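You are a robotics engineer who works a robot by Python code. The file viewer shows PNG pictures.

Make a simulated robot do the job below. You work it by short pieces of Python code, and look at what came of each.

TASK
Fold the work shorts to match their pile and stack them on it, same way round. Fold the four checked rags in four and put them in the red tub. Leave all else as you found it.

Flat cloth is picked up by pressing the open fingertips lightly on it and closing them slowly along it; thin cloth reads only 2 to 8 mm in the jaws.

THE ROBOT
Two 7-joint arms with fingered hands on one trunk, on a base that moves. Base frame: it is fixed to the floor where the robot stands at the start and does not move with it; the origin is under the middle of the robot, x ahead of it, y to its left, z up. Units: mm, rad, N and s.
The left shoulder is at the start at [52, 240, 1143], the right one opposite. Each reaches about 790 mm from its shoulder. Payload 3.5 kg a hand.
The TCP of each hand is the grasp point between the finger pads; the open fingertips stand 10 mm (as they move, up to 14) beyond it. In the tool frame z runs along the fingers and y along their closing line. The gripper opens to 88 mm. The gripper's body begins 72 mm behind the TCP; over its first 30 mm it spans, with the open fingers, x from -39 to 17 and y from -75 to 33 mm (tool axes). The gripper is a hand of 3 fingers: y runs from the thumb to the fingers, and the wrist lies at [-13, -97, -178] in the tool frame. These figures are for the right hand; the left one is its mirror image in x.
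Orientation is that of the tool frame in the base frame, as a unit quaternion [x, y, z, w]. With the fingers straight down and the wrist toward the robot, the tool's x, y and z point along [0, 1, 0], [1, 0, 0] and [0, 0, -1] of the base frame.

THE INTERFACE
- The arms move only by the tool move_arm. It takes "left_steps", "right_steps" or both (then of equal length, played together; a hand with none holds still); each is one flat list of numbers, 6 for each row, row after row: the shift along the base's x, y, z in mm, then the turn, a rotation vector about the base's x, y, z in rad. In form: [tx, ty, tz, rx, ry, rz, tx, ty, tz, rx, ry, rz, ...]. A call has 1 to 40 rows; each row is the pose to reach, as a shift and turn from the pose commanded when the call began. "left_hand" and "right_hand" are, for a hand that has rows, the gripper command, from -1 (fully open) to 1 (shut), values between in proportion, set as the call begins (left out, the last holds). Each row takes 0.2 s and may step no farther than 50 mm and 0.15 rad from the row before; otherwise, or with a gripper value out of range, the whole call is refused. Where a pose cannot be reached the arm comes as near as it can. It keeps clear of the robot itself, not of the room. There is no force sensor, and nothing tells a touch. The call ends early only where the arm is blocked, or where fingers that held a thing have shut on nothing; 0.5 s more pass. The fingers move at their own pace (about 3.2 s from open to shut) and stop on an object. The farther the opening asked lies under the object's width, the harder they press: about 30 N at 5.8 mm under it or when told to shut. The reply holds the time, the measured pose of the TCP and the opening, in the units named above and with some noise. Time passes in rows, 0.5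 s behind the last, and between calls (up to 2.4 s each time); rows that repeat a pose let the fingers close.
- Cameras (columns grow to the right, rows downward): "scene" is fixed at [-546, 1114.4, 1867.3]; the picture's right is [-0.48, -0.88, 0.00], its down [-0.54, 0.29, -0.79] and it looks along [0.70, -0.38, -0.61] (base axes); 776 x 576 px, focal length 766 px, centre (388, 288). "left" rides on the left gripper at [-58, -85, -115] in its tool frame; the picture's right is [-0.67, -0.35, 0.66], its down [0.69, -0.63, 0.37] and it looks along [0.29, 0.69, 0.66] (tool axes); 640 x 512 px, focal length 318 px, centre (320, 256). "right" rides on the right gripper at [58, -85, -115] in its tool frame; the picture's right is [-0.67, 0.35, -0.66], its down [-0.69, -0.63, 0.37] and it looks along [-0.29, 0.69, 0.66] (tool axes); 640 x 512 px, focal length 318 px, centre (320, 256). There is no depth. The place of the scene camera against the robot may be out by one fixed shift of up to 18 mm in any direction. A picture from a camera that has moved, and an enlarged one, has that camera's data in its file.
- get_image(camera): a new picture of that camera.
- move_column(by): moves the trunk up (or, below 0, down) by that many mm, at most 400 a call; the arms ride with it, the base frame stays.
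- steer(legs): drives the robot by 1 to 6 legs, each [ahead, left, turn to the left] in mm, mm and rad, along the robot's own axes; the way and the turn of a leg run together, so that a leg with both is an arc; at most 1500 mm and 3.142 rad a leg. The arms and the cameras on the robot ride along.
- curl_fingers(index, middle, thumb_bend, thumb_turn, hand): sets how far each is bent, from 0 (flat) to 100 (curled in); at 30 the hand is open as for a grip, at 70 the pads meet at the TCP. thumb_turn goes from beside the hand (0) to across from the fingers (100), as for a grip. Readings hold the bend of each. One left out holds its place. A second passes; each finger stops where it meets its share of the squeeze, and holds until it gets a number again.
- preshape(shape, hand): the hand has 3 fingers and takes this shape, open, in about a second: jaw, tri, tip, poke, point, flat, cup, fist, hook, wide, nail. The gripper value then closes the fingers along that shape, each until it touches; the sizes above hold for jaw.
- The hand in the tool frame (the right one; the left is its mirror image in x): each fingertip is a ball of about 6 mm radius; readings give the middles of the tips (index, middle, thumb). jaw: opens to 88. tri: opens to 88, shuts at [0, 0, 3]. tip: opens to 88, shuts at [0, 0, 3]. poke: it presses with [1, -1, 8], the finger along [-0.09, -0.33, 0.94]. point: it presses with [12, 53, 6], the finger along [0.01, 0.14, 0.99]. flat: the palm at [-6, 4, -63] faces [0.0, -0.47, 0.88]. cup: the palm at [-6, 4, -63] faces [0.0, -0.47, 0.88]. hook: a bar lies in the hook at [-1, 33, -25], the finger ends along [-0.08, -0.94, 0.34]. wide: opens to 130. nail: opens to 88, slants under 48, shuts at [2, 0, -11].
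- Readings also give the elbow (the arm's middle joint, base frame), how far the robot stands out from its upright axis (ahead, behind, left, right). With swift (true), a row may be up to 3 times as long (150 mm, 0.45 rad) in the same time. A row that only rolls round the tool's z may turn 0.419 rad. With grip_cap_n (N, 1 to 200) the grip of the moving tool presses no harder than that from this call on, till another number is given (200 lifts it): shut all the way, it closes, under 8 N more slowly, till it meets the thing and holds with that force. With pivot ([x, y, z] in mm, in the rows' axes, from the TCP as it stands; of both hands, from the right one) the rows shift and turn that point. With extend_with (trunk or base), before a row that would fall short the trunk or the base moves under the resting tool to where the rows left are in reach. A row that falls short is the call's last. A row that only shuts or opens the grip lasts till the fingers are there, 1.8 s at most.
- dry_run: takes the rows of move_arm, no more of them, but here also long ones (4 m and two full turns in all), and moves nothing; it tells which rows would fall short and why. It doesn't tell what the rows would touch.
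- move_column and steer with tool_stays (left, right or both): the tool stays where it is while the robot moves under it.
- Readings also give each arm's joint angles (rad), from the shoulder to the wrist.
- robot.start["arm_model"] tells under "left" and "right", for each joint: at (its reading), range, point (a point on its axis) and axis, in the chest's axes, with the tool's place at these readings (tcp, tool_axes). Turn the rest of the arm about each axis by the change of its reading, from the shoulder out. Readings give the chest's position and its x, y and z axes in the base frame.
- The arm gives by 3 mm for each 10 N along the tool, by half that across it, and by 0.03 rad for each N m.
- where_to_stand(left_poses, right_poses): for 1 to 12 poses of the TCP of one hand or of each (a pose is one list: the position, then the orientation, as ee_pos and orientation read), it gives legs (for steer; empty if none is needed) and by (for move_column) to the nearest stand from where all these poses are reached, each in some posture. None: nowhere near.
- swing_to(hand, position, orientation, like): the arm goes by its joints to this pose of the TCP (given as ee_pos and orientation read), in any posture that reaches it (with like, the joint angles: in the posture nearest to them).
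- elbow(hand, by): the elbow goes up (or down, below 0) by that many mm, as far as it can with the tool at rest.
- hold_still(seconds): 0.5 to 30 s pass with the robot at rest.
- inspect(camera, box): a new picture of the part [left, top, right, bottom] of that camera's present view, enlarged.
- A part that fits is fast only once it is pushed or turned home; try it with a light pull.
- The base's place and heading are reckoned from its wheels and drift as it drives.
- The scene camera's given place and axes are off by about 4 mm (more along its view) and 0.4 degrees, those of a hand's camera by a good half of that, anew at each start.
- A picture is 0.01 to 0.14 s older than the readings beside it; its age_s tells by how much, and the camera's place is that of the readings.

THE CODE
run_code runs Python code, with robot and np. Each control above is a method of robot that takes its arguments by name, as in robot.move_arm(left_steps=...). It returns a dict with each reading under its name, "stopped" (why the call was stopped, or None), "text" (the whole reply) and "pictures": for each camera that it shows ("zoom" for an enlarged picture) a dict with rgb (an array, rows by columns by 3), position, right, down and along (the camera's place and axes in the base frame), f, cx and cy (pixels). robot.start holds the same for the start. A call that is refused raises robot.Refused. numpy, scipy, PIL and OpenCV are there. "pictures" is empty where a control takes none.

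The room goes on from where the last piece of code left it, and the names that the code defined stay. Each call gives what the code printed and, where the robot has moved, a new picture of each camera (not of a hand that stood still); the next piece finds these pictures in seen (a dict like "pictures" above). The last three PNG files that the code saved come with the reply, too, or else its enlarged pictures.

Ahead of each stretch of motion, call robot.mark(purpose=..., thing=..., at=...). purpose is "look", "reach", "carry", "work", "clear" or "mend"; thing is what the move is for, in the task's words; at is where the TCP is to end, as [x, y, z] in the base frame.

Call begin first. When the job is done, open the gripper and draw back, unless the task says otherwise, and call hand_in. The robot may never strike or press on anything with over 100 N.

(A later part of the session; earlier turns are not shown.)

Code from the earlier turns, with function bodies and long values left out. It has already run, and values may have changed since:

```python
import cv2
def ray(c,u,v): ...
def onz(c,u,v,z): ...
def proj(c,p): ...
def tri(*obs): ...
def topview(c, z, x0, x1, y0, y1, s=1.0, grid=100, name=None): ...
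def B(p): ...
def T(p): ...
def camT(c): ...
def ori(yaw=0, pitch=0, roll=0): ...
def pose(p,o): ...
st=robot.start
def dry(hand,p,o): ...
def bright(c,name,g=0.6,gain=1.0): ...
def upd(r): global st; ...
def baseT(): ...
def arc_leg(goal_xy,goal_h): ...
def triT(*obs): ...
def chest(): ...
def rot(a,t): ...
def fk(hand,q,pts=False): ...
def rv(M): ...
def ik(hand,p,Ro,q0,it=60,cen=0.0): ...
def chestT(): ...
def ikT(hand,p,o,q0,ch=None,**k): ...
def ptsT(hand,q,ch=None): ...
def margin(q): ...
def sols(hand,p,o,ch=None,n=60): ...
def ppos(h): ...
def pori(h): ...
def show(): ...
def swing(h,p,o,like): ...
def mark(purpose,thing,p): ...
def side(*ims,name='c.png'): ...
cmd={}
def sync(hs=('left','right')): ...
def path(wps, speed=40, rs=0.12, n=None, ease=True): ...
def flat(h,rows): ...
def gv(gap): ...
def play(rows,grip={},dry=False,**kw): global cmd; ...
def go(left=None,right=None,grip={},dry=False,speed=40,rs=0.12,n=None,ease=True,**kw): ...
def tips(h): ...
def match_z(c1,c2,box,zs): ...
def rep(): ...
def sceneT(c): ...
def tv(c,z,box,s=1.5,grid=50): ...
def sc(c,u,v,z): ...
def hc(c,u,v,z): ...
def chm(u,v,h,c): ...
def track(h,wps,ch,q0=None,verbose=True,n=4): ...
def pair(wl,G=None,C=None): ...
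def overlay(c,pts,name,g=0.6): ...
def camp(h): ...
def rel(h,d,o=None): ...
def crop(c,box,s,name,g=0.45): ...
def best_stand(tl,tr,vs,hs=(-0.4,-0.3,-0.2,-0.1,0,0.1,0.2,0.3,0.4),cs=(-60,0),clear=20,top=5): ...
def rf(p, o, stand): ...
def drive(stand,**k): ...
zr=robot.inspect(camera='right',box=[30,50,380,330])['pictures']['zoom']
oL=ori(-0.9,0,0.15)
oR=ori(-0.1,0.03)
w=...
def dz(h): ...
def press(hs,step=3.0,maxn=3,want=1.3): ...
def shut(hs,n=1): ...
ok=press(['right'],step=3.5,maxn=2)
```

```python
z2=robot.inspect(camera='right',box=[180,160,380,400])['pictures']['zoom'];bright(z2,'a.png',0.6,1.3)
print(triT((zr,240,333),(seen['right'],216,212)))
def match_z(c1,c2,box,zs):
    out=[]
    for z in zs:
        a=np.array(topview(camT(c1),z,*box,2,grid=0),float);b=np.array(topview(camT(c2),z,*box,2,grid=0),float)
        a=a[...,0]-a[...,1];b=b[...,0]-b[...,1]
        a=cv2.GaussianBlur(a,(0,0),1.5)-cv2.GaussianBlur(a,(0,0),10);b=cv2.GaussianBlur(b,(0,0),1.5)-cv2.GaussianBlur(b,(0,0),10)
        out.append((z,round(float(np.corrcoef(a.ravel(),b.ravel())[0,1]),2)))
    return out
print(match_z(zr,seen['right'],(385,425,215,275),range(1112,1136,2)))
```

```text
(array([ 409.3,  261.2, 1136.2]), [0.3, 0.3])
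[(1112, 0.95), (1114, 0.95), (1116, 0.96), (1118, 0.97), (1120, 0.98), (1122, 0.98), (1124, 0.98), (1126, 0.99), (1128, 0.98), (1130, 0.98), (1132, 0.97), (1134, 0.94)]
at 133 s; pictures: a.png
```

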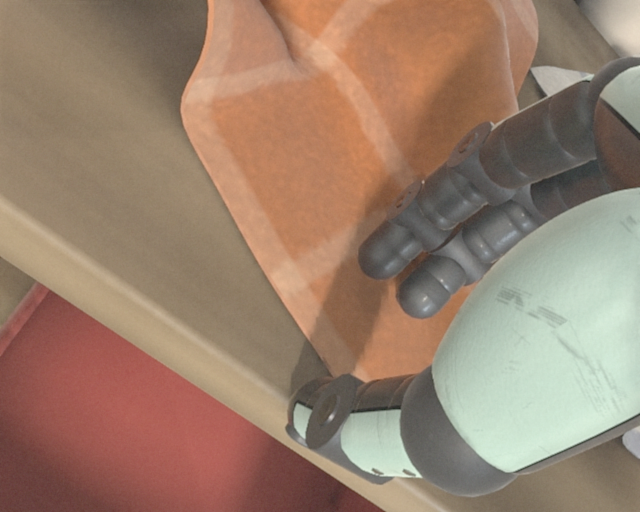

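```python
ok=press(['right'],step=3.0,maxn=2);rep()
if ok:shut(['right']);rep()
```

```text
left cmd z 1185.0 dev [ 0.5 -0.9  0.4] gap 27.9 [57.0, 58.0, 57.0, 100.0] tips z [1182.  1183.9 1183.4] rot [ 3. -2.  2.]
right cmd z 1128.0 dev [-0.2  0.9  1.8] gap 27.0 [57.0, 57.0, 59.0, 100.0] tips z [1127.6 1128.1 1126.3] rot [-0. -1.  2.]
left cmd z 1185.0 dev [ 0.3 -0.4  0. ] gap 27.9 [57.0, 58.0, 57.0, 100.0] tips z [1181.6 1183.5 1183. ] rot [ 3. -0.  2.]
right cmd z 1128.0 dev [-0.4  1.5  2.1] gap 0.0 [73.0, 72.0, 65.0, 100.0] tips z [1130.1 1127.4 1127.2] rot [0. 2. 2.]
at 136 s; pictures: scene, right
```

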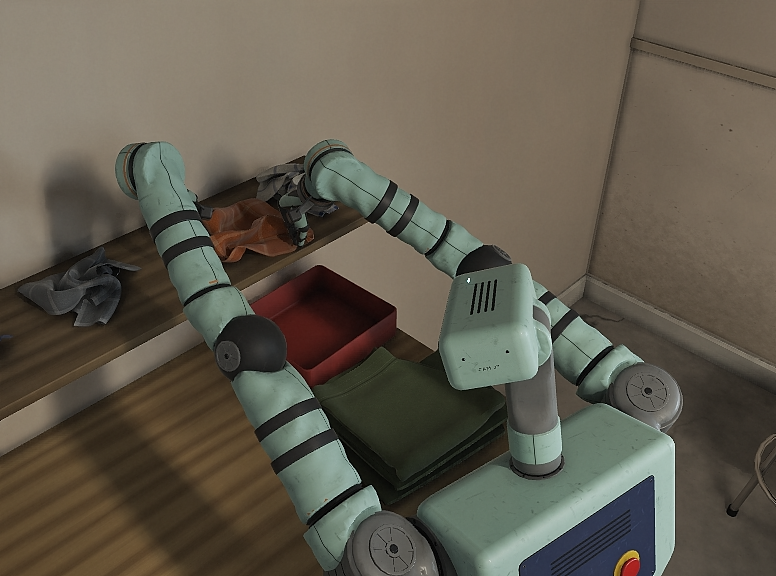

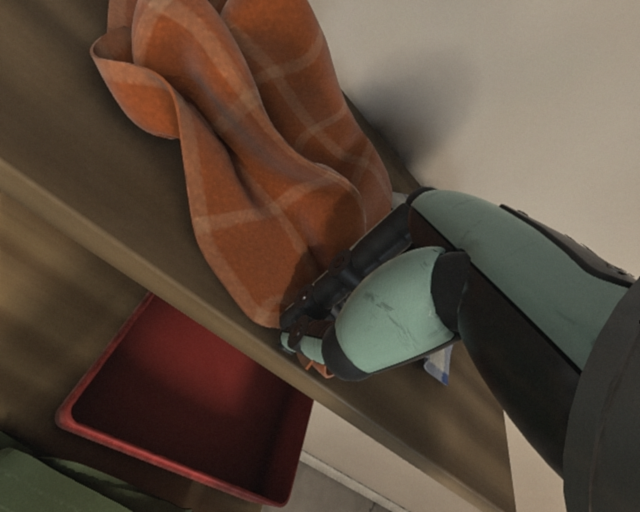

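```python
ZS=1120.3
z2=robot.inspect(camera='right',box=[240,280,380,392])['pictures']['zoom'];bright(z2,'a.png',0.55,1.4)
z3=robot.inspect(camera='left',box=[400,0,600,160])['pictures']['zoom'];bright(z3,'b.png',0.55,1.5)
z4=robot.inspect(camera='scene',box=[240,185,370,281])['pictures']['zoom'];bright(z4,'c.png',0.6,1.3)
```

```text
at 136 s; pictures: a.png, b.png, c.png
```

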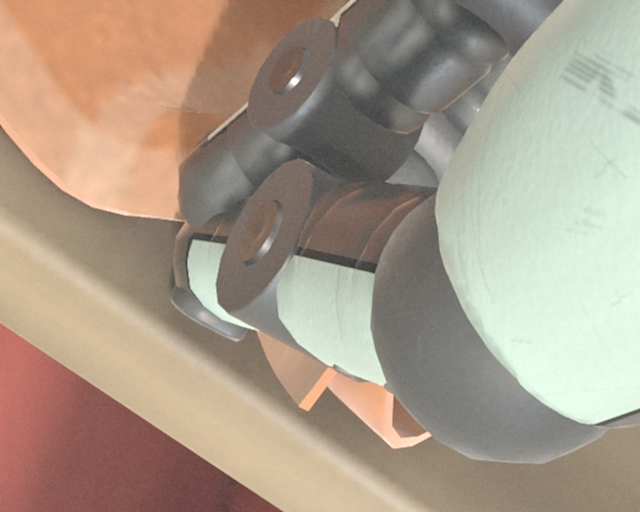

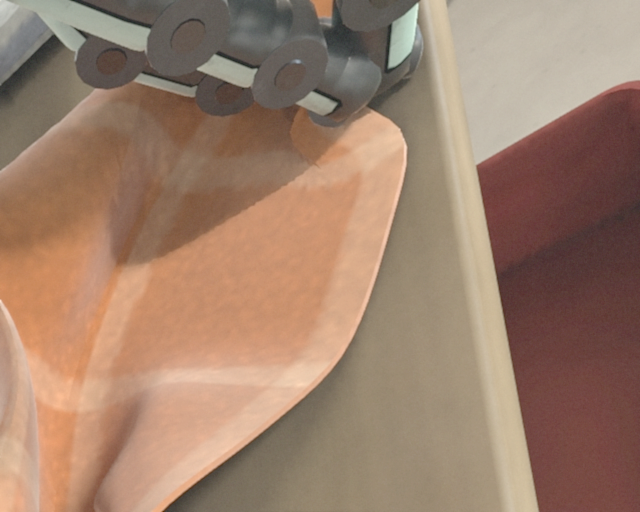

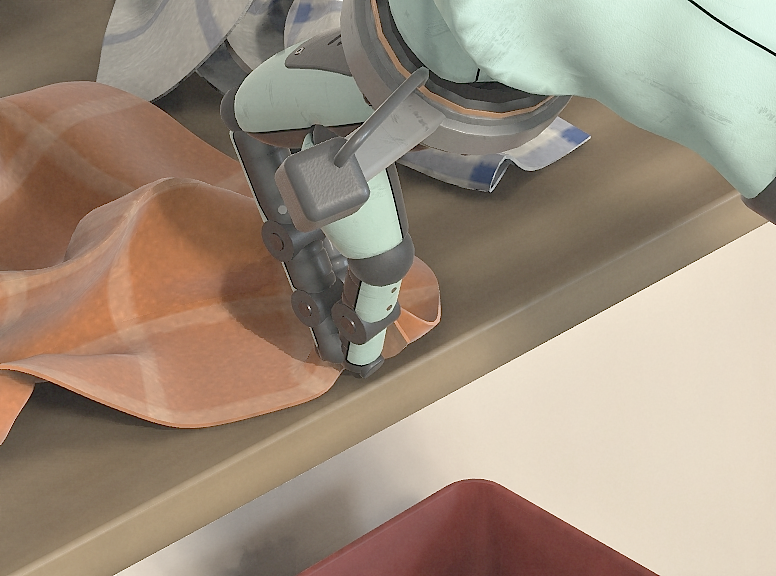

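```python
mark('carry','checked rag (orange)',[372,140,1160])
go(right=[([397,194,1148],ori(-0.1,0.08)),([372,140,1162],ori(0,0.15))],speed=18);rep()
z3=robot.get_image(camera='left')['pictures']['left'];bright(z3,'b.png',0.55,1.5)
```

```text
left cmd z 1185.0 dev [ 0.9 -1.2  0.1] gap 27.9 [57.0, 58.0, 57.0, 100.0] tips z [1181.7 1183.6 1183.1] rot [ 3. -0.  2.]
right cmd z 1162.0 dev [ 0.4  0.7 -0.1] gap 0.0 [74.0, 72.0, 66.0, 100.0] tips z [1161.1 1158.2 1157.9] rot [-2.  6. -3.]
at 139 s; pictures: scene, right, b.png
```

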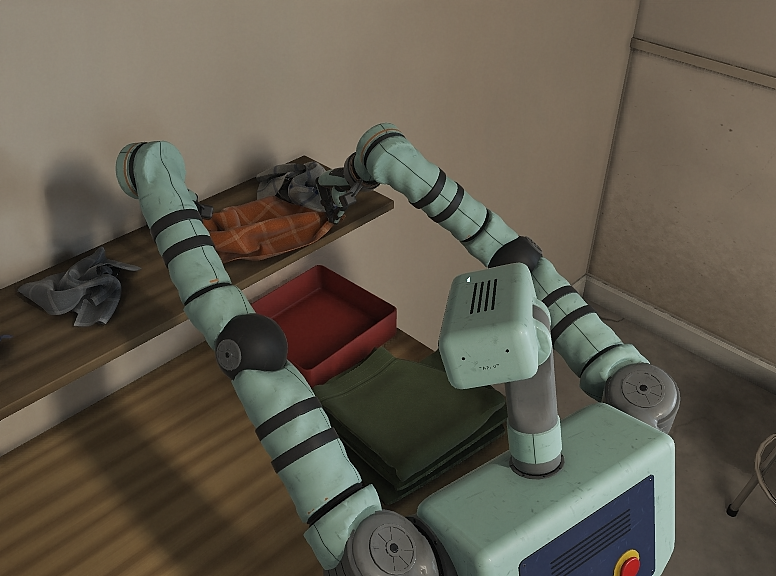

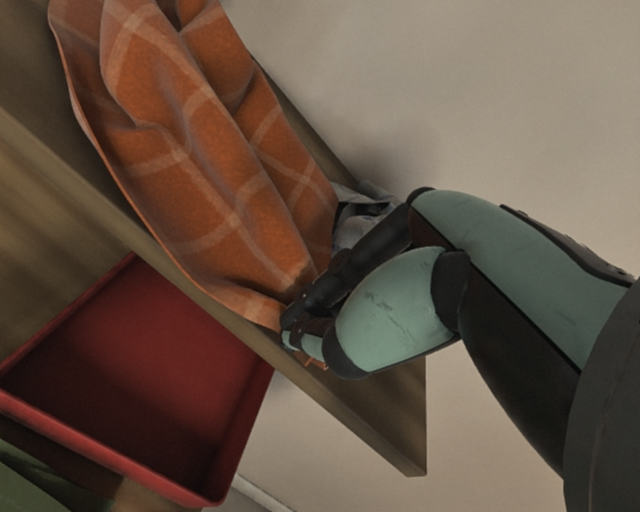

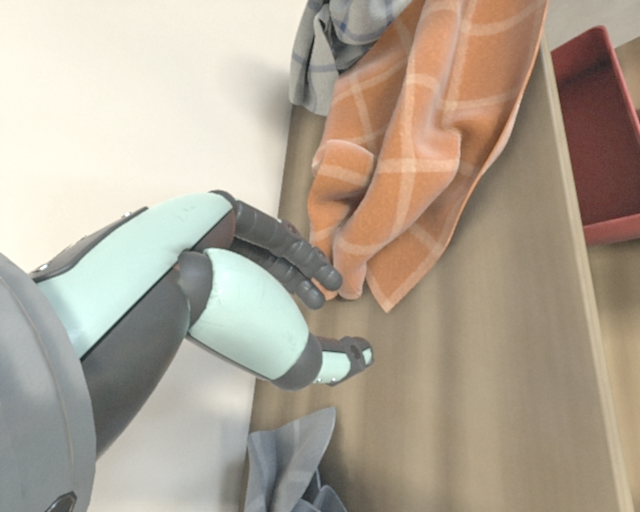

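```python
print([hc(z3,u,v,ZS+2) for u,v in[(386,312),(440,255),(366,278),(368,262)]],hc(z3,368,262,ZS+20))
tv(z3,ZS+2,(380,560,260,420),4,grid=20).save('a.png')
```

```text
[array([ 483. ,  362.5, 1122.3]), array([ 444. ,  330.9, 1122.3]), array([ 501.1,  337.2, 1122.3]), array([ 499.7,  325.5, 1122.3])] [ 484.   332.8 1140.3]
at 139 s; pictures: a.png
```

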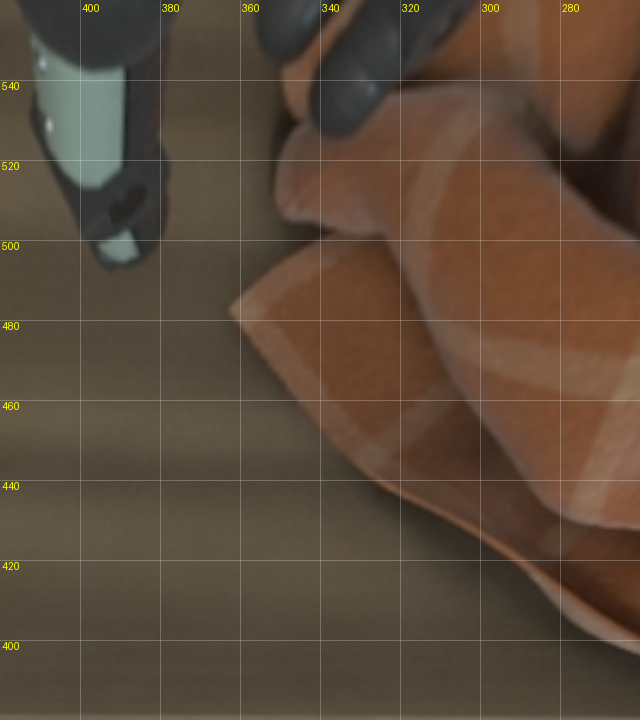

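```python
def level(h,yaw,roll,bias=0.0):
    t=np.array(st[h+'_fingertips']);best=None
    for p in np.linspace(-0.3,0.3,121):
        z=ori(yaw,p,roll).apply(t)[:,2];d=abs(min(z[0],z[1])-z[2]-bias)
        if best is None or d<best[0]:best=(d,p,z.min())
    return ori(yaw,best[1],roll),6-best[2],best[1]
oL,hL,p_=level('left',-1.4,0.33);print(hL,p_,oL.apply(np.array(st['left_fingertips'])).round(1))
mark('reach','checked rag (orange)',[479,339,1130])
w=dict(left=[([472,368,1150],oL),([477,358,ZS+hL+5],oL),([479,338,ZS+hL+4],oL),([479,338,ZS+hL-1.8],oL)])
r=go(**w,dry=True)
if 'every row' in r['text']:go(**w,speed=14);rep()
z3=robot.inspect(camera='left',box=[260,200,480,400])['pictures']['zoom'];bright(z3,'b.png',0.55,1.5)
```

```text
9.021396494075308 0.050000000000000044 [[  0.5 -20.3  -3. ]
 [ 12.8 -16.8   1.2]
 [ -2.9  21.1  -3. ]]
DRY every row is in reach
left 
dev left [-1.9 -1.8  2.9]
left cmd z 1127.5 dev [-1.9 -1.8  2.9] gap 28.5 [57.0, 58.0, 57.0, 100.0] tips z [1127.4 1131.7 1127.8] rot [-1. -3.  2.]
right cmd z 1162.0 dev [-0.6  0.6  0.4] gap 0.0 [74.0, 72.0, 66.0, 100.0] tips z [1161.6 1158.7 1158.4] rot [-2.  6. -3.]
at 141 s; pictures: scene, left, b.png
```

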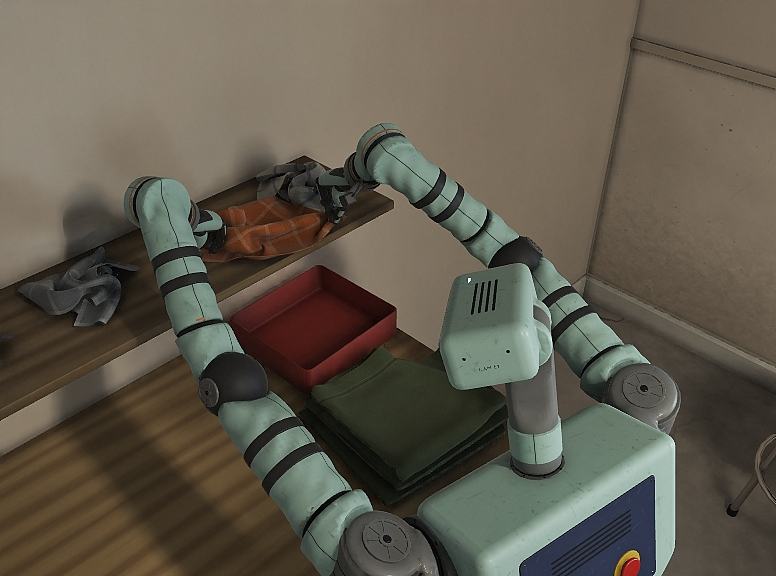

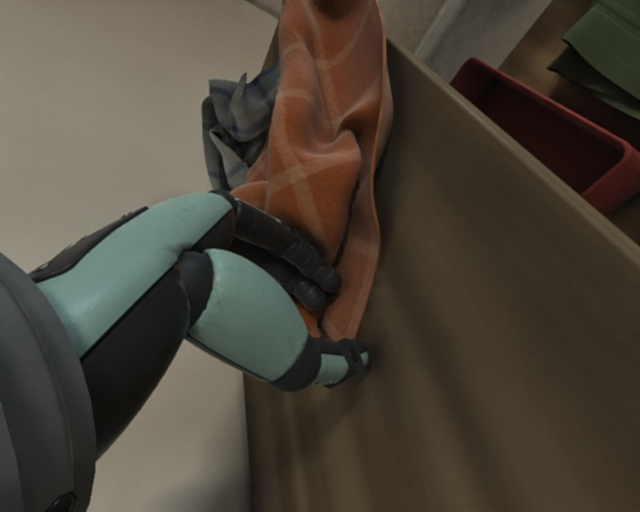

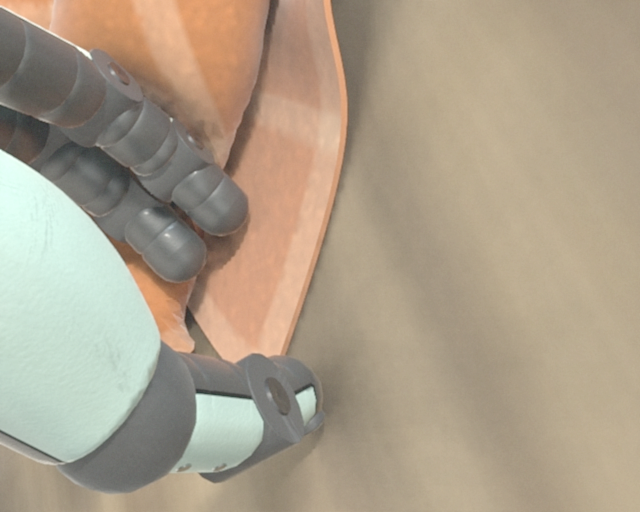

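```python
shut(['left']);rep()
z3=robot.inspect(camera='left',box=[260,200,480,400])['pictures']['zoom'];bright(z3,'b.png',0.55,1.5)
```

```text
dev left [-2.8 -3.7  3.7]
left cmd z 1127.5 dev [-2.8 -3.7  3.7] gap 0.0 [71.0, 73.0, 70.0, 100.0] tips z [1126.5 1130.7 1130.5] rot [-4. -3. -1.]
right cmd z 1162.0 dev [-0.6 -0.4  0.4] gap 0.0 [74.0, 72.0, 66.0, 100.0] tips z [1161.6 1158.7 1158.4] rot [-2.  3. -4.]
at 143 s; pictures: scene, left, b.png
```

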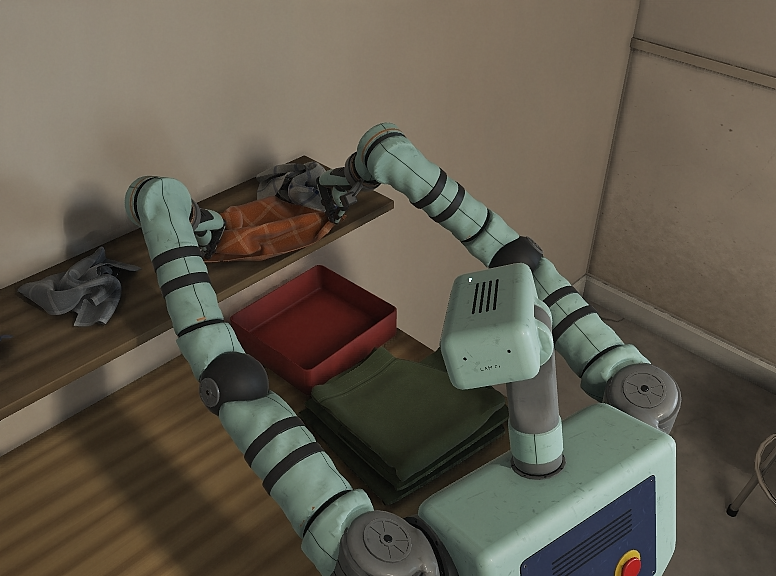

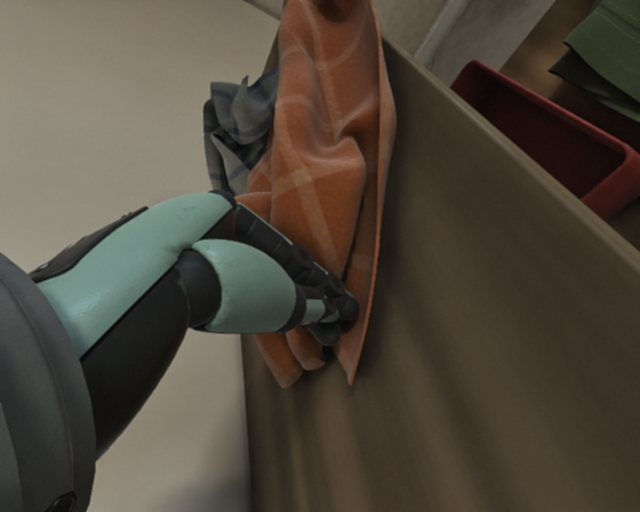

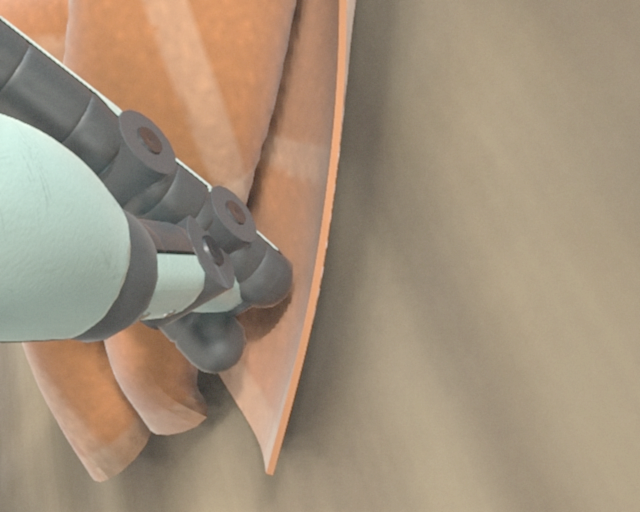

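```python
mark('mend','checked rag (orange)',[478,346,1130])
go(left=[rel('left',[0,2,9]),rel('left',[0,8,10])],grip={'left':gv(30)},n=5,ease=False);rep()
z3=robot.inspect(camera='left',box=[260,200,480,420])['pictures']['zoom'];bright(z3,'b.png',0.55,1.5)
tv(z3,ZS+2,(420,540,290,410),5,grid=20).save('a.png')
print(tips('left').round(1),st['left_fingertips'])
```

```text
left cmd z 1137.5 dev [-0.2  0.3 -0.6] gap 30.3 [57.0, 56.0, 56.0, 100.0] tips z [1133.5 1137.  1133.7] rot [ 2.  1. -0.]
right cmd z 1162.0 dev [0.2 0.5 0.3] gap 0.0 [74.0, 72.0, 66.0, 100.0] tips z [1161.5 1158.6 1158.3] rot [-2.  6. -3.]
[[ 478.8  324.  1133.5]
 [ 492.4  327.7 1137. ]
 [ 476.2  367.1 1133.7]] [[-5.1, 21.8, 3.0], [9.4, 20.6, 4.2], [0.2, -21.1, 2.4]]
at 145 s; pictures: scene, left, b.png, a.png
```

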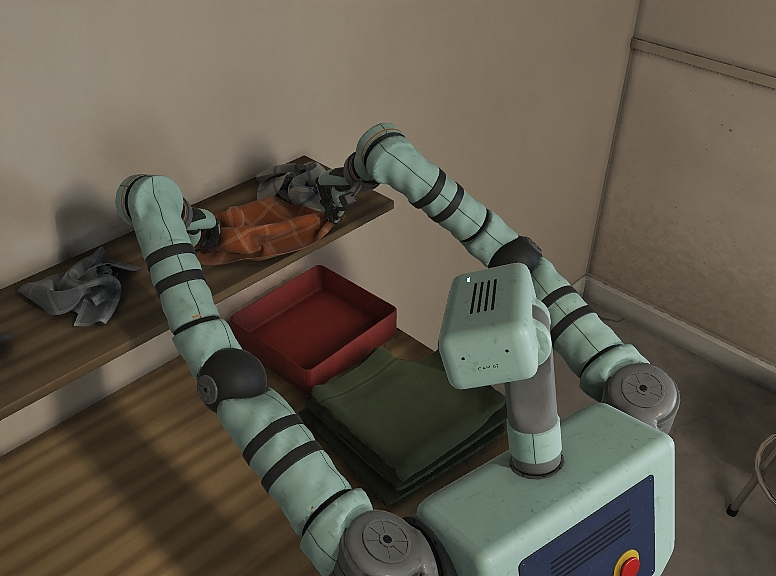

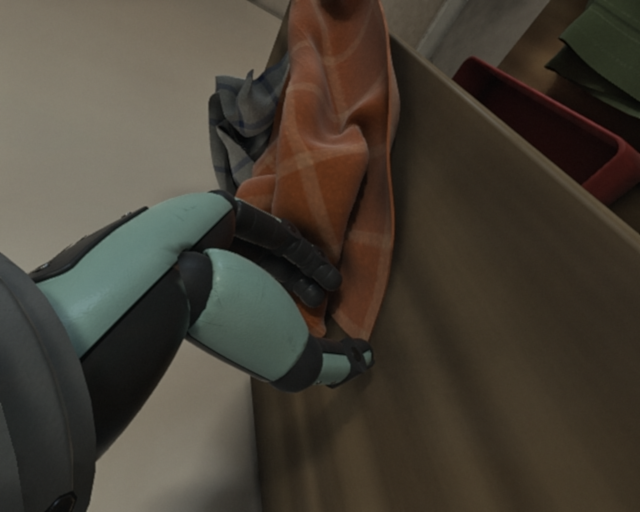

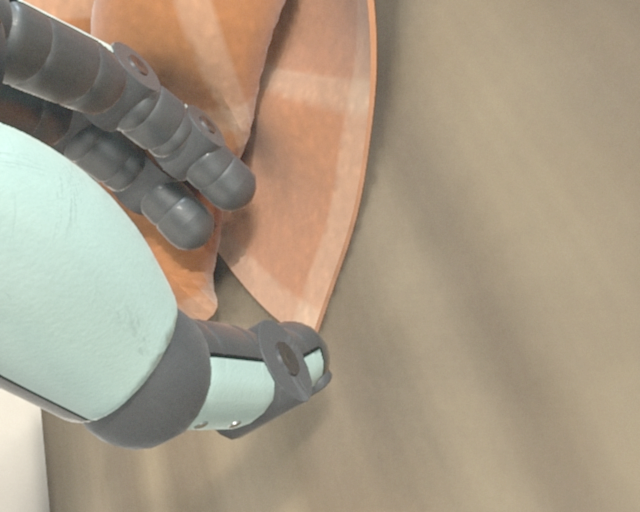

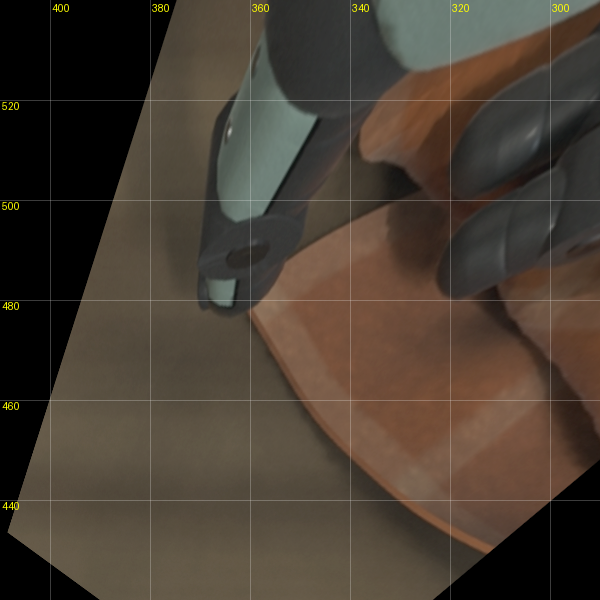

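```python
oL=ori(-1.4,0.085,0.3)
r=go(left=[([477,336,1136],oL),([477,333,1134],oL),([477,333,1128.3],oL)],grip={'left':gv(26)},speed=6);rep();print(tips('left').round(1))
if dz('left')>1:
    shut(['left']);rep();print(st['left_fingertips'])
z3=robot.inspect(camera='left',box=[260,200,480,420])['pictures']['zoom'];bright(z3,'b.png',0.55,1.5)
```

```text
dev left [-2.8  0.1  2.2]
left cmd z 1128.3 dev [-2.8  0.1  2.2] gap 27.6 [59.0, 59.0, 57.0, 100.0] tips z [1127.8 1131.7 1127.6] rot [ 4. -2.  3.]
right cmd z 1162.0 dev [-0.6  0.2  0.2] gap 0.0 [74.0, 72.0, 66.0, 100.0] tips z [1161.4 1158.5 1158.2] rot [-2.  6. -3.]
[[ 473.7  313.9 1127.8]
 [ 487.1  315.9 1131.7]
 [ 473.8  352.  1127.6]]
dev left [-2.6 -0.8  1.8]
left cmd z 1128.3 dev [-2.6 -0.8  1.8] gap 0.0 [72.0, 72.0, 70.0, 100.0] tips z [1126.3 1128.5 1129.7] rot [-0. -2.  3.]
right cmd z 1162.0 dev [-0.5 -0.   0.5] gap 0.0 [74.0, 72.0, 66.0, 100.0] tips z [1161.7 1158.8 1158.5] rot [-2.  3. -4.]
[[-5.0, -3.4, 2.1], [9.6, -1.2, 4.6], [0.8, 2.0, 0.9]]
at 150 s; pictures: scene, left, b.png
```

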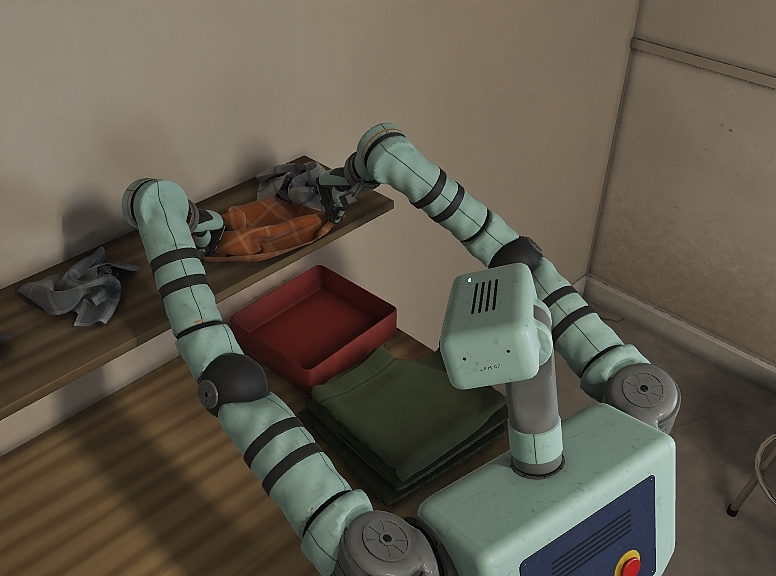

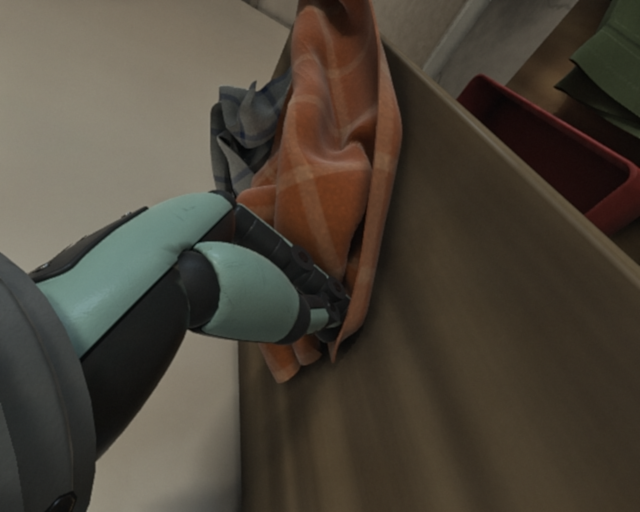

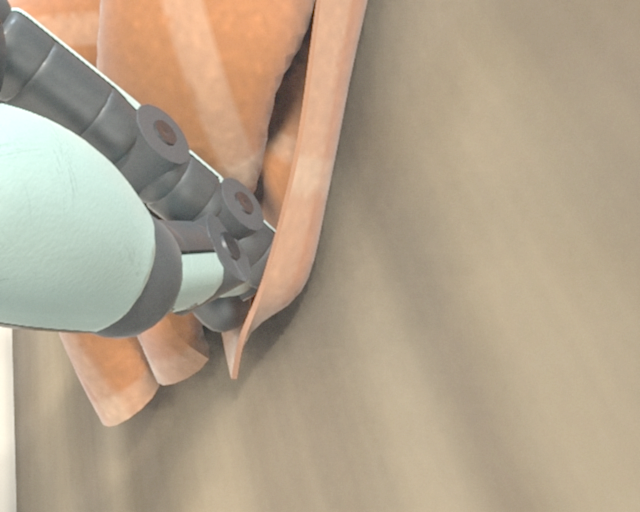

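```python
go(left=[([455,352,1128],ori(-1.4,0.085,0.3)),([420,364,1128],ori(-1.3,0.06,0.28))],speed=12);rep()
z3=robot.inspect(camera='left',box=[220,120,520,440])['pictures']['zoom'];bright(z3,'b.png',0.55,1.5)
```

```text
dev left [-2.4  0.3  1.9]
left cmd z 1128.0 dev [-2.4  0.3  1.9] gap 0.0 [72.0, 72.0, 70.0, 100.0] tips z [1127.2 1129.1 1129.4] rot [ 3. -7. -6.]
right cmd z 1162.0 dev [-0.1  0.3  0.2] gap 0.0 [74.0, 72.0, 66.0, 100.0] tips z [1161.4 1158.5 1158.2] rot [-2.  6. -3.]
at 155 s; pictures: scene, left, b.png
```

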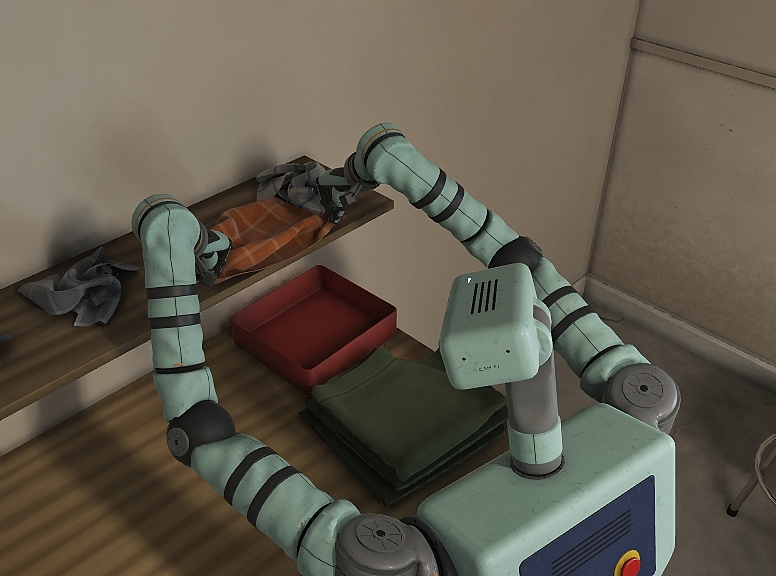

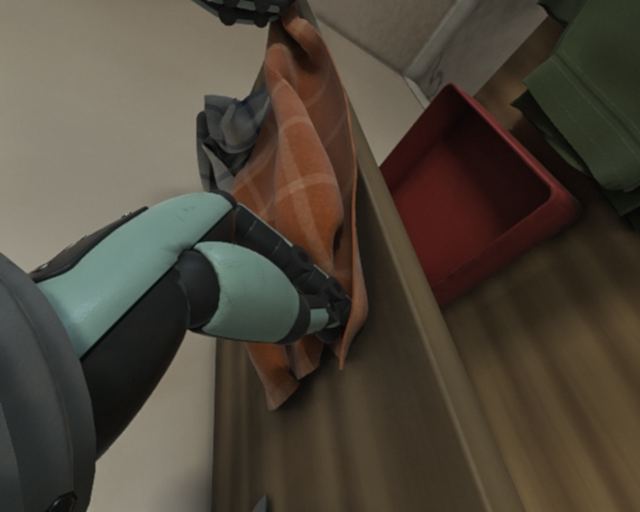

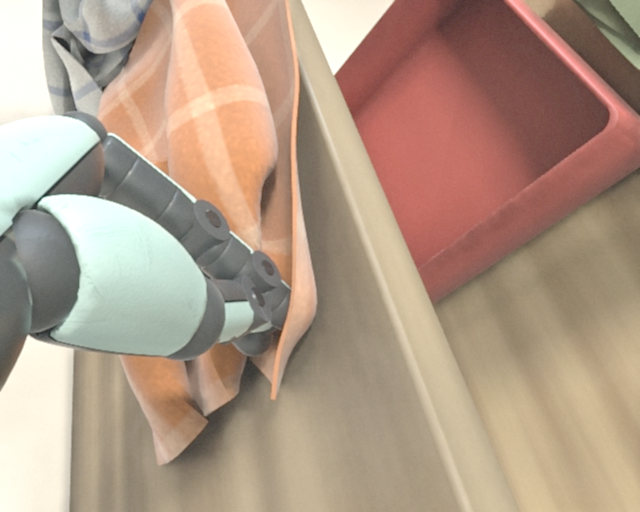

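```python
upd(robot.curl_fingers(thumb_bend=38,hand='left'));print(st['left_fingertips'],st['left_bend'])
ti=np.array(st['left_fingertips'][0]);pi_=cmd['left'][0]+cmd['left'][1].apply(ti)
wl=[]
for y,p,r_ in((-1.0,0.0,0.25),(-0.6,0.0,0.2),(-0.15,0.0,0.17)):
    o=ori(y,p,r_);wl.append((pi_-o.apply(ti),o))
r=go(left=wl,dry=True)
if 'every row' in r['text']:go(left=wl,rs=0.13);rep()
z3=robot.inspect(camera='left',box=[220,180,520,440])['pictures']['zoom'];bright(z3,'b.png',0.55,1.5)
```

```text
[[-1.6, -18.2, -7.0], [8.0, -14.4, -4.8], [7.5, -41.4, 0.9]] [79.0, 78.0, 39.0, 96.0]
DRY every row is in reach
left 
left cmd z 1126.6 dev [-1.7  0.6 -0.5] gap 12.0 [79.0, 78.0, 44.0, 100.0] tips z [1132.8 1132.3 1127.2] rot [3. 3. 2.]
right cmd z 1162.0 dev [0.2 0.5 0.1] gap 0.0 [74.0, 71.0, 66.0, 100.0] tips z [1161.3 1158.4 1160. ] rot [-2.  6. -3.]
at 161 s; pictures: scene, left, b.png
```

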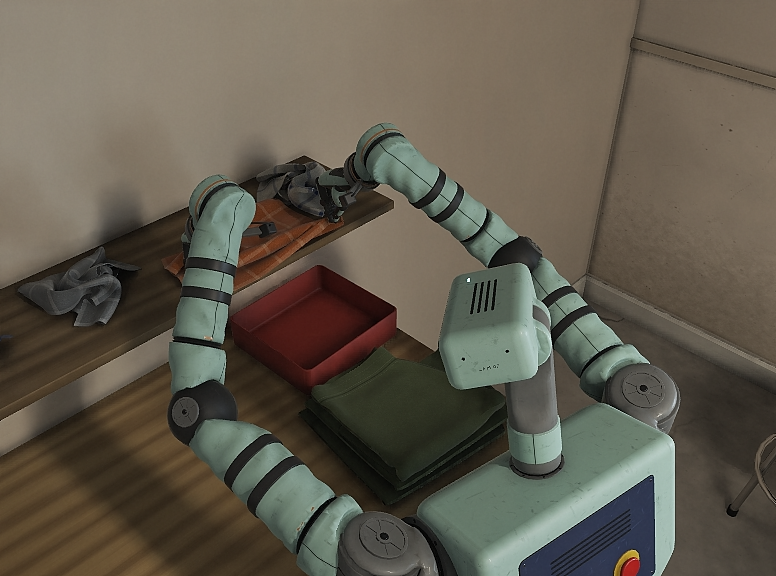

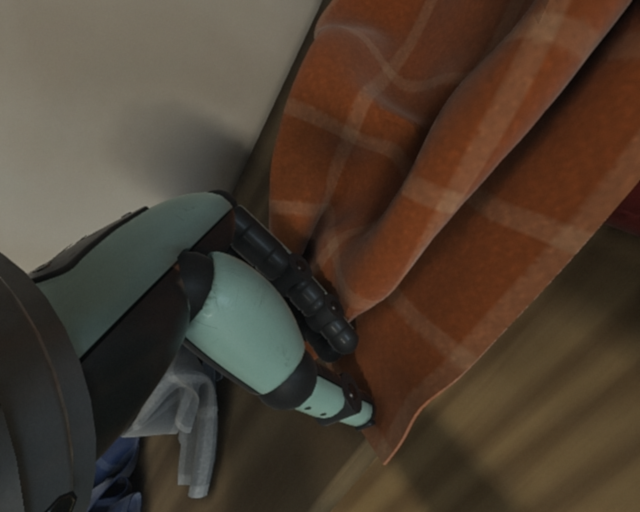

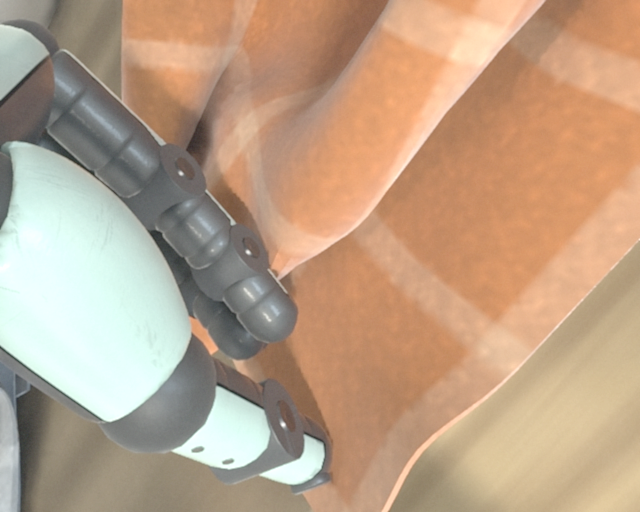

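```python
P14=dict(left=seen['left'],right=robot.get_image(camera='right')['pictures']['right'])
side(tv(P14['left'],ZS+2,(320,560,220,460),2.5,grid=20),name='a.png')
bright(P14['right'],'b.png',0.6,1.3)
print(tips('left').round(1),ppos('left'))
```

```text
[[ 410.1  381.5 1132.8]
 [ 415.3  390.6 1132.3]
 [ 391.2  397.3 1127.2]] [ 428.44  381.53 1126.1 ]
at 161 s; pictures: a.png, b.png
```

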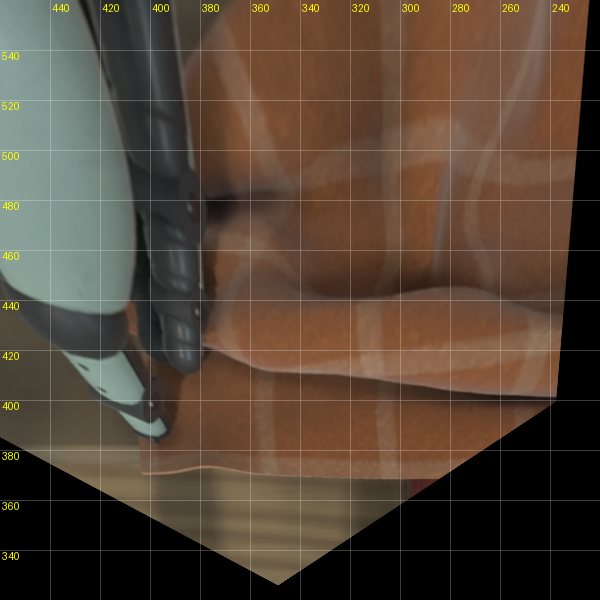

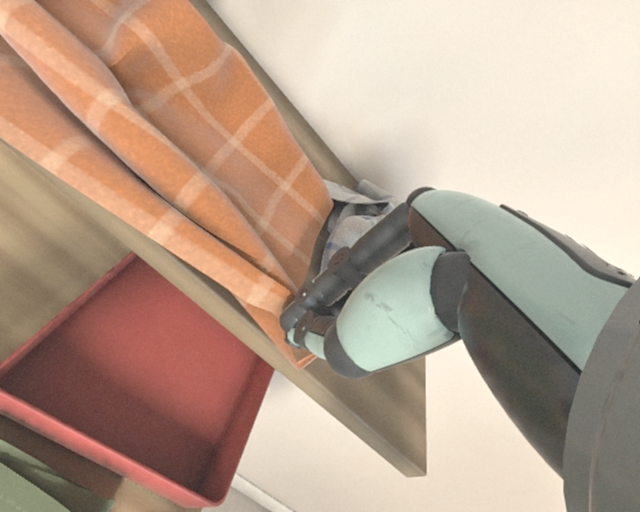

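```python
z2=robot.inspect(camera='right',box=[220,260,380,392])['pictures']['zoom'];bright(z2,'a.png',0.55,1.4)
z4=robot.inspect(camera='scene',box=[260,165,390,261])['pictures']['zoom'];bright(z4,'c.png',0.6,1.3)
print(st['right_fingertips'])
```

```text
[[3.1, -7.0, -0.2], [-8.9, 1.1, 3.9], [-2.2, -8.4, 0.9]]
at 161 s; pictures: a.png, c.png
```

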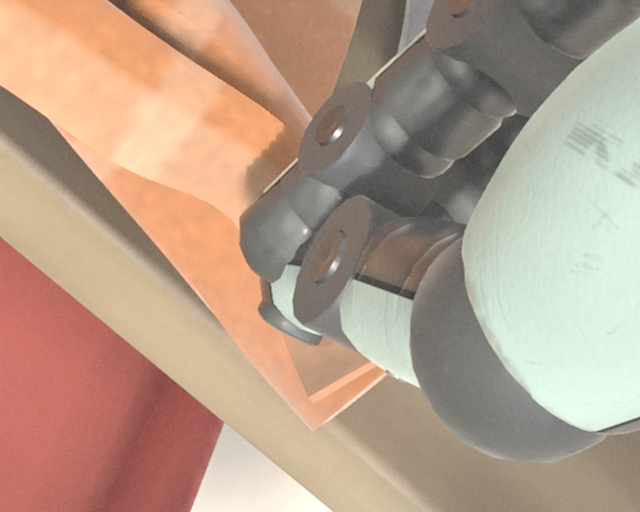

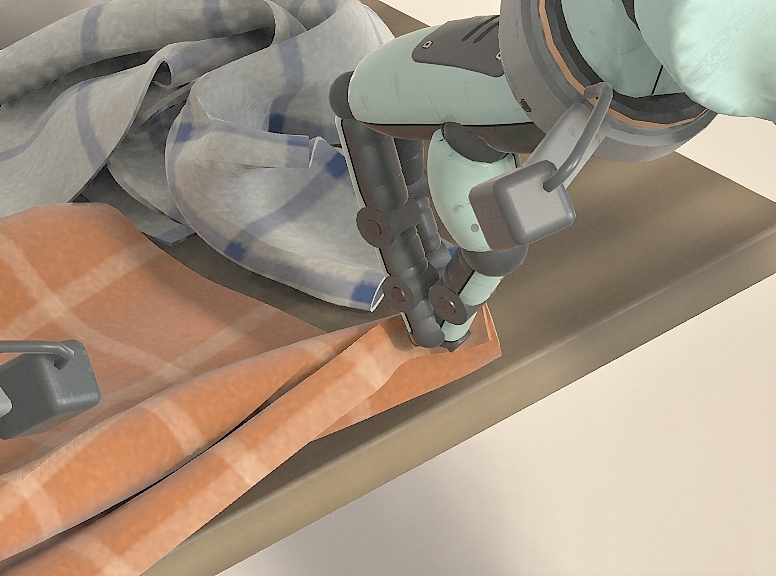

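```python
oL=ori(-0.1,0.6)
w=dict(left=[([420,383,1142],ori(-0.15,0.1,0.1)),([392,389,1142],ori(-0.1,0.4)),([379,391,1132],oL),([380,391,1114.5],oL)],right=[([372,146,1160],ori(0,0.15))]*2+[([368,152,1158],ori(0,0.15))]*2)
rows=path(w,speed=12,rs=0.1);rows={h:[rows[h][0]]*2+rows[h] for h in rows}
r=play(rows,dry=True)
if 'every row' in r['text']:play(rows,grip={'left':gv(36)});rep();print(tips('left').round(1))
z3=robot.inspect(camera='left',box=[220,180,520,440])['pictures']['zoom'];bright(z3,'b.png',0.55,1.5)
```

```text
DRY every row is in reach
left 
dev left [-3.1  1.5  0.3]
left cmd z 1114.5 dev [-3.1  1.5  0.3] gap 34.2 [53.0, 53.0, 55.0, 100.0] tips z [1124.9 1125.5 1099.1] rot [ 5. -7. -3.]
right cmd z 1158.0 dev [-0.9  0.7  0.3] gap 0.0 [74.0, 71.0, 66.0, 100.0] tips z [1157.5 1154.6 1156.2] rot [-2.  6. -3.]
[[ 398.4  384.9 1124.9]
 [ 400.3  399.5 1125.5]
 [ 358.6  394.6 1099.1]]
at 164 s; pictures: scene, right, left, b.png
```

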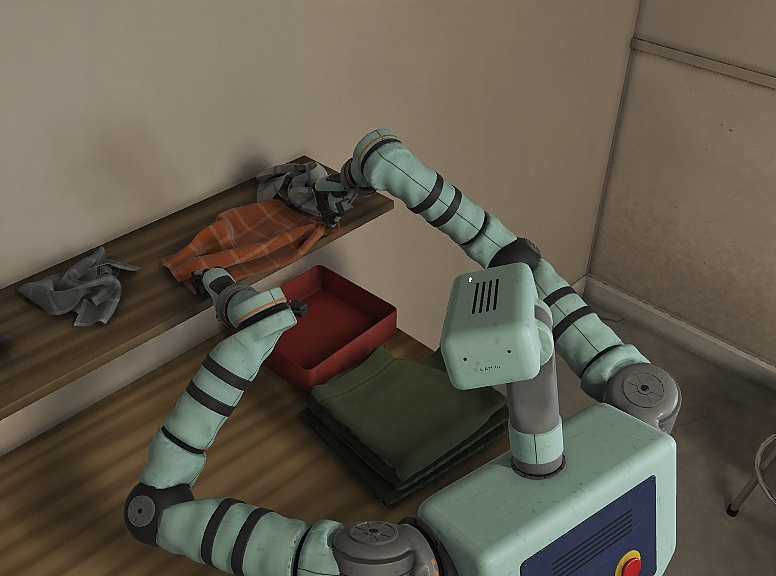

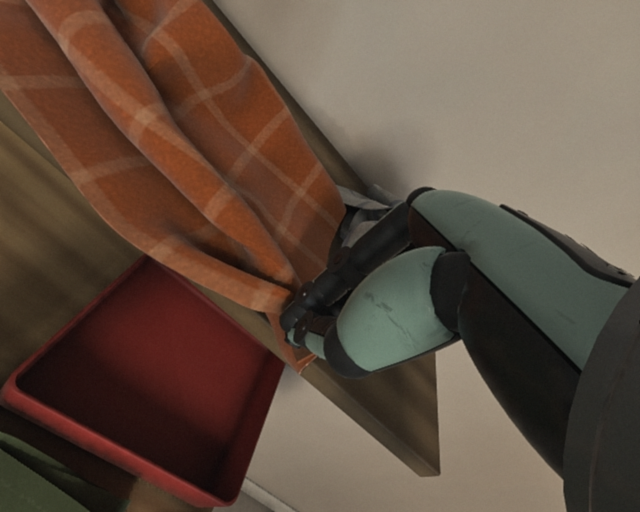

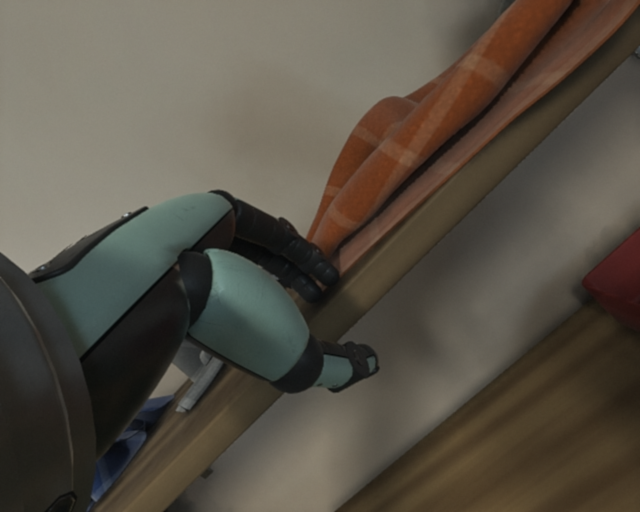

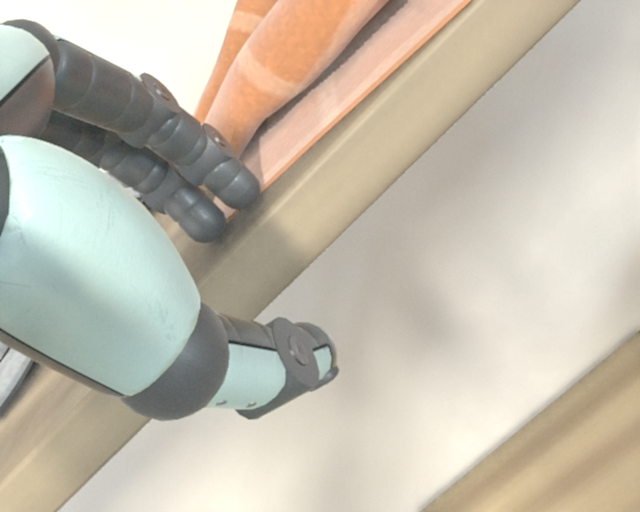

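```python
z4=robot.inspect(camera='scene',box=[150,215,280,311])['pictures']['zoom'];overlay(z4,tips('left'),'a.png')
c=seen['left']
print('cloth edge',[hc(z3,u,v,ZS+1.5) for u,v in[(228,218),(300,152),(465,5)]],'shelf top edge',[hc(z3,u,v,ZS) for u,v in[(300,185),(500,12)]])
z5=robot.inspect(camera='left',box=[280,190,420,320])['pictures']['zoom'];bright(z5,'b.png',0.55,1.5)
```

```text
cloth edge [array([ 400. ,  392.6, 1121.8]), array([ 393.3,  364.9, 1121.8]), array([ 378.4,  314.7, 1121.8])] shelf top edge [array([ 377.1,  368.8, 1120.3]), array([ 362. ,  314.9, 1120.3])]
at 164 s; pictures: a.png, b.png
```

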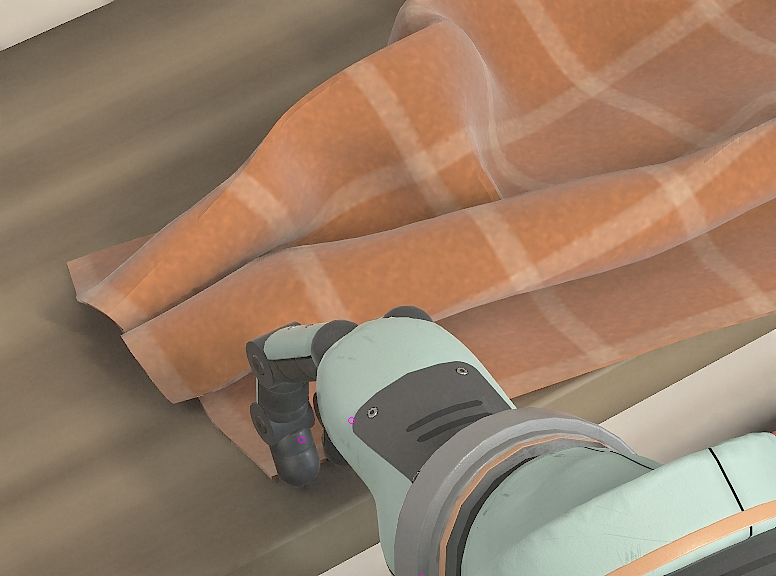

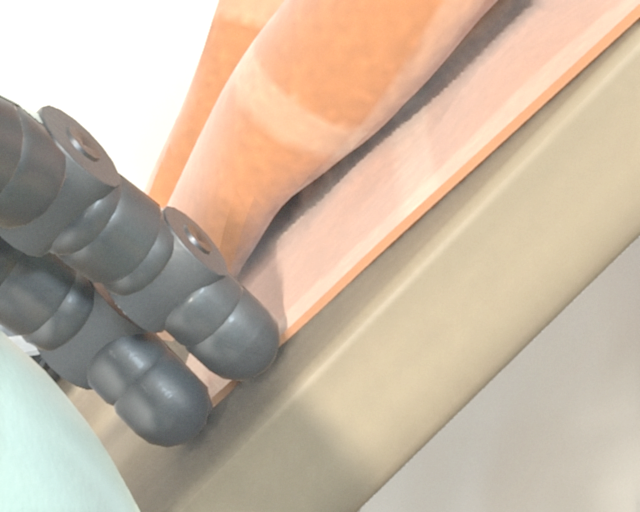

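```python
def tipoff(gap):return np.array([0,gap/2+6,3.0])
def at_finger(pf,o,gap):return (np.array(pf,float)-o.apply(tipoff(gap)),o)
oL=ori(-0.1,0.6)
gaps=np.minimum(34+5.4*np.arange(1,10),70)
fu=[399,400,402,407,413,420,427,428,428];fz=[1131,1135,1136,1136,1136,1135,1133,1128,1124.5]
rows={'left':[at_finger([u,390,z],oL,g) for u,z,g in zip(fu,fz,gaps)]}
play(rows,grip={'left':gv(70)});rep();print(tips('left').round(1))
z4=robot.inspect(camera='scene',box=[150,215,280,311])['pictures']['zoom'];bright(z4,'a.png',0.6,1.3)
z5=robot.inspect(camera='left',box=[260,160,440,320])['pictures']['zoom'];bright(z5,'b.png',0.55,1.5)
```

```text
dev left [-3.   1.2  0.3]
left cmd z 1103.8 dev [-3.   1.2  0.3] gap 71.1 [37.0, 37.0, 38.0, 99.0] tips z [1125.8 1125.5 1077.4] rot [ 5. -4. -2.]
right cmd z 1158.0 dev [-0.8  0.7  0.3] gap 0.0 [74.0, 71.0, 66.0, 100.0] tips z [1157.5 1154.6 1156.2] rot [-2.  6. -3.]
[[ 426.2  386.1 1125.8]
 [ 427.6  400.  1125.5]
 [ 356.2  397.4 1077.4]]
at 166 s; pictures: scene, left, a.png, b.png
```

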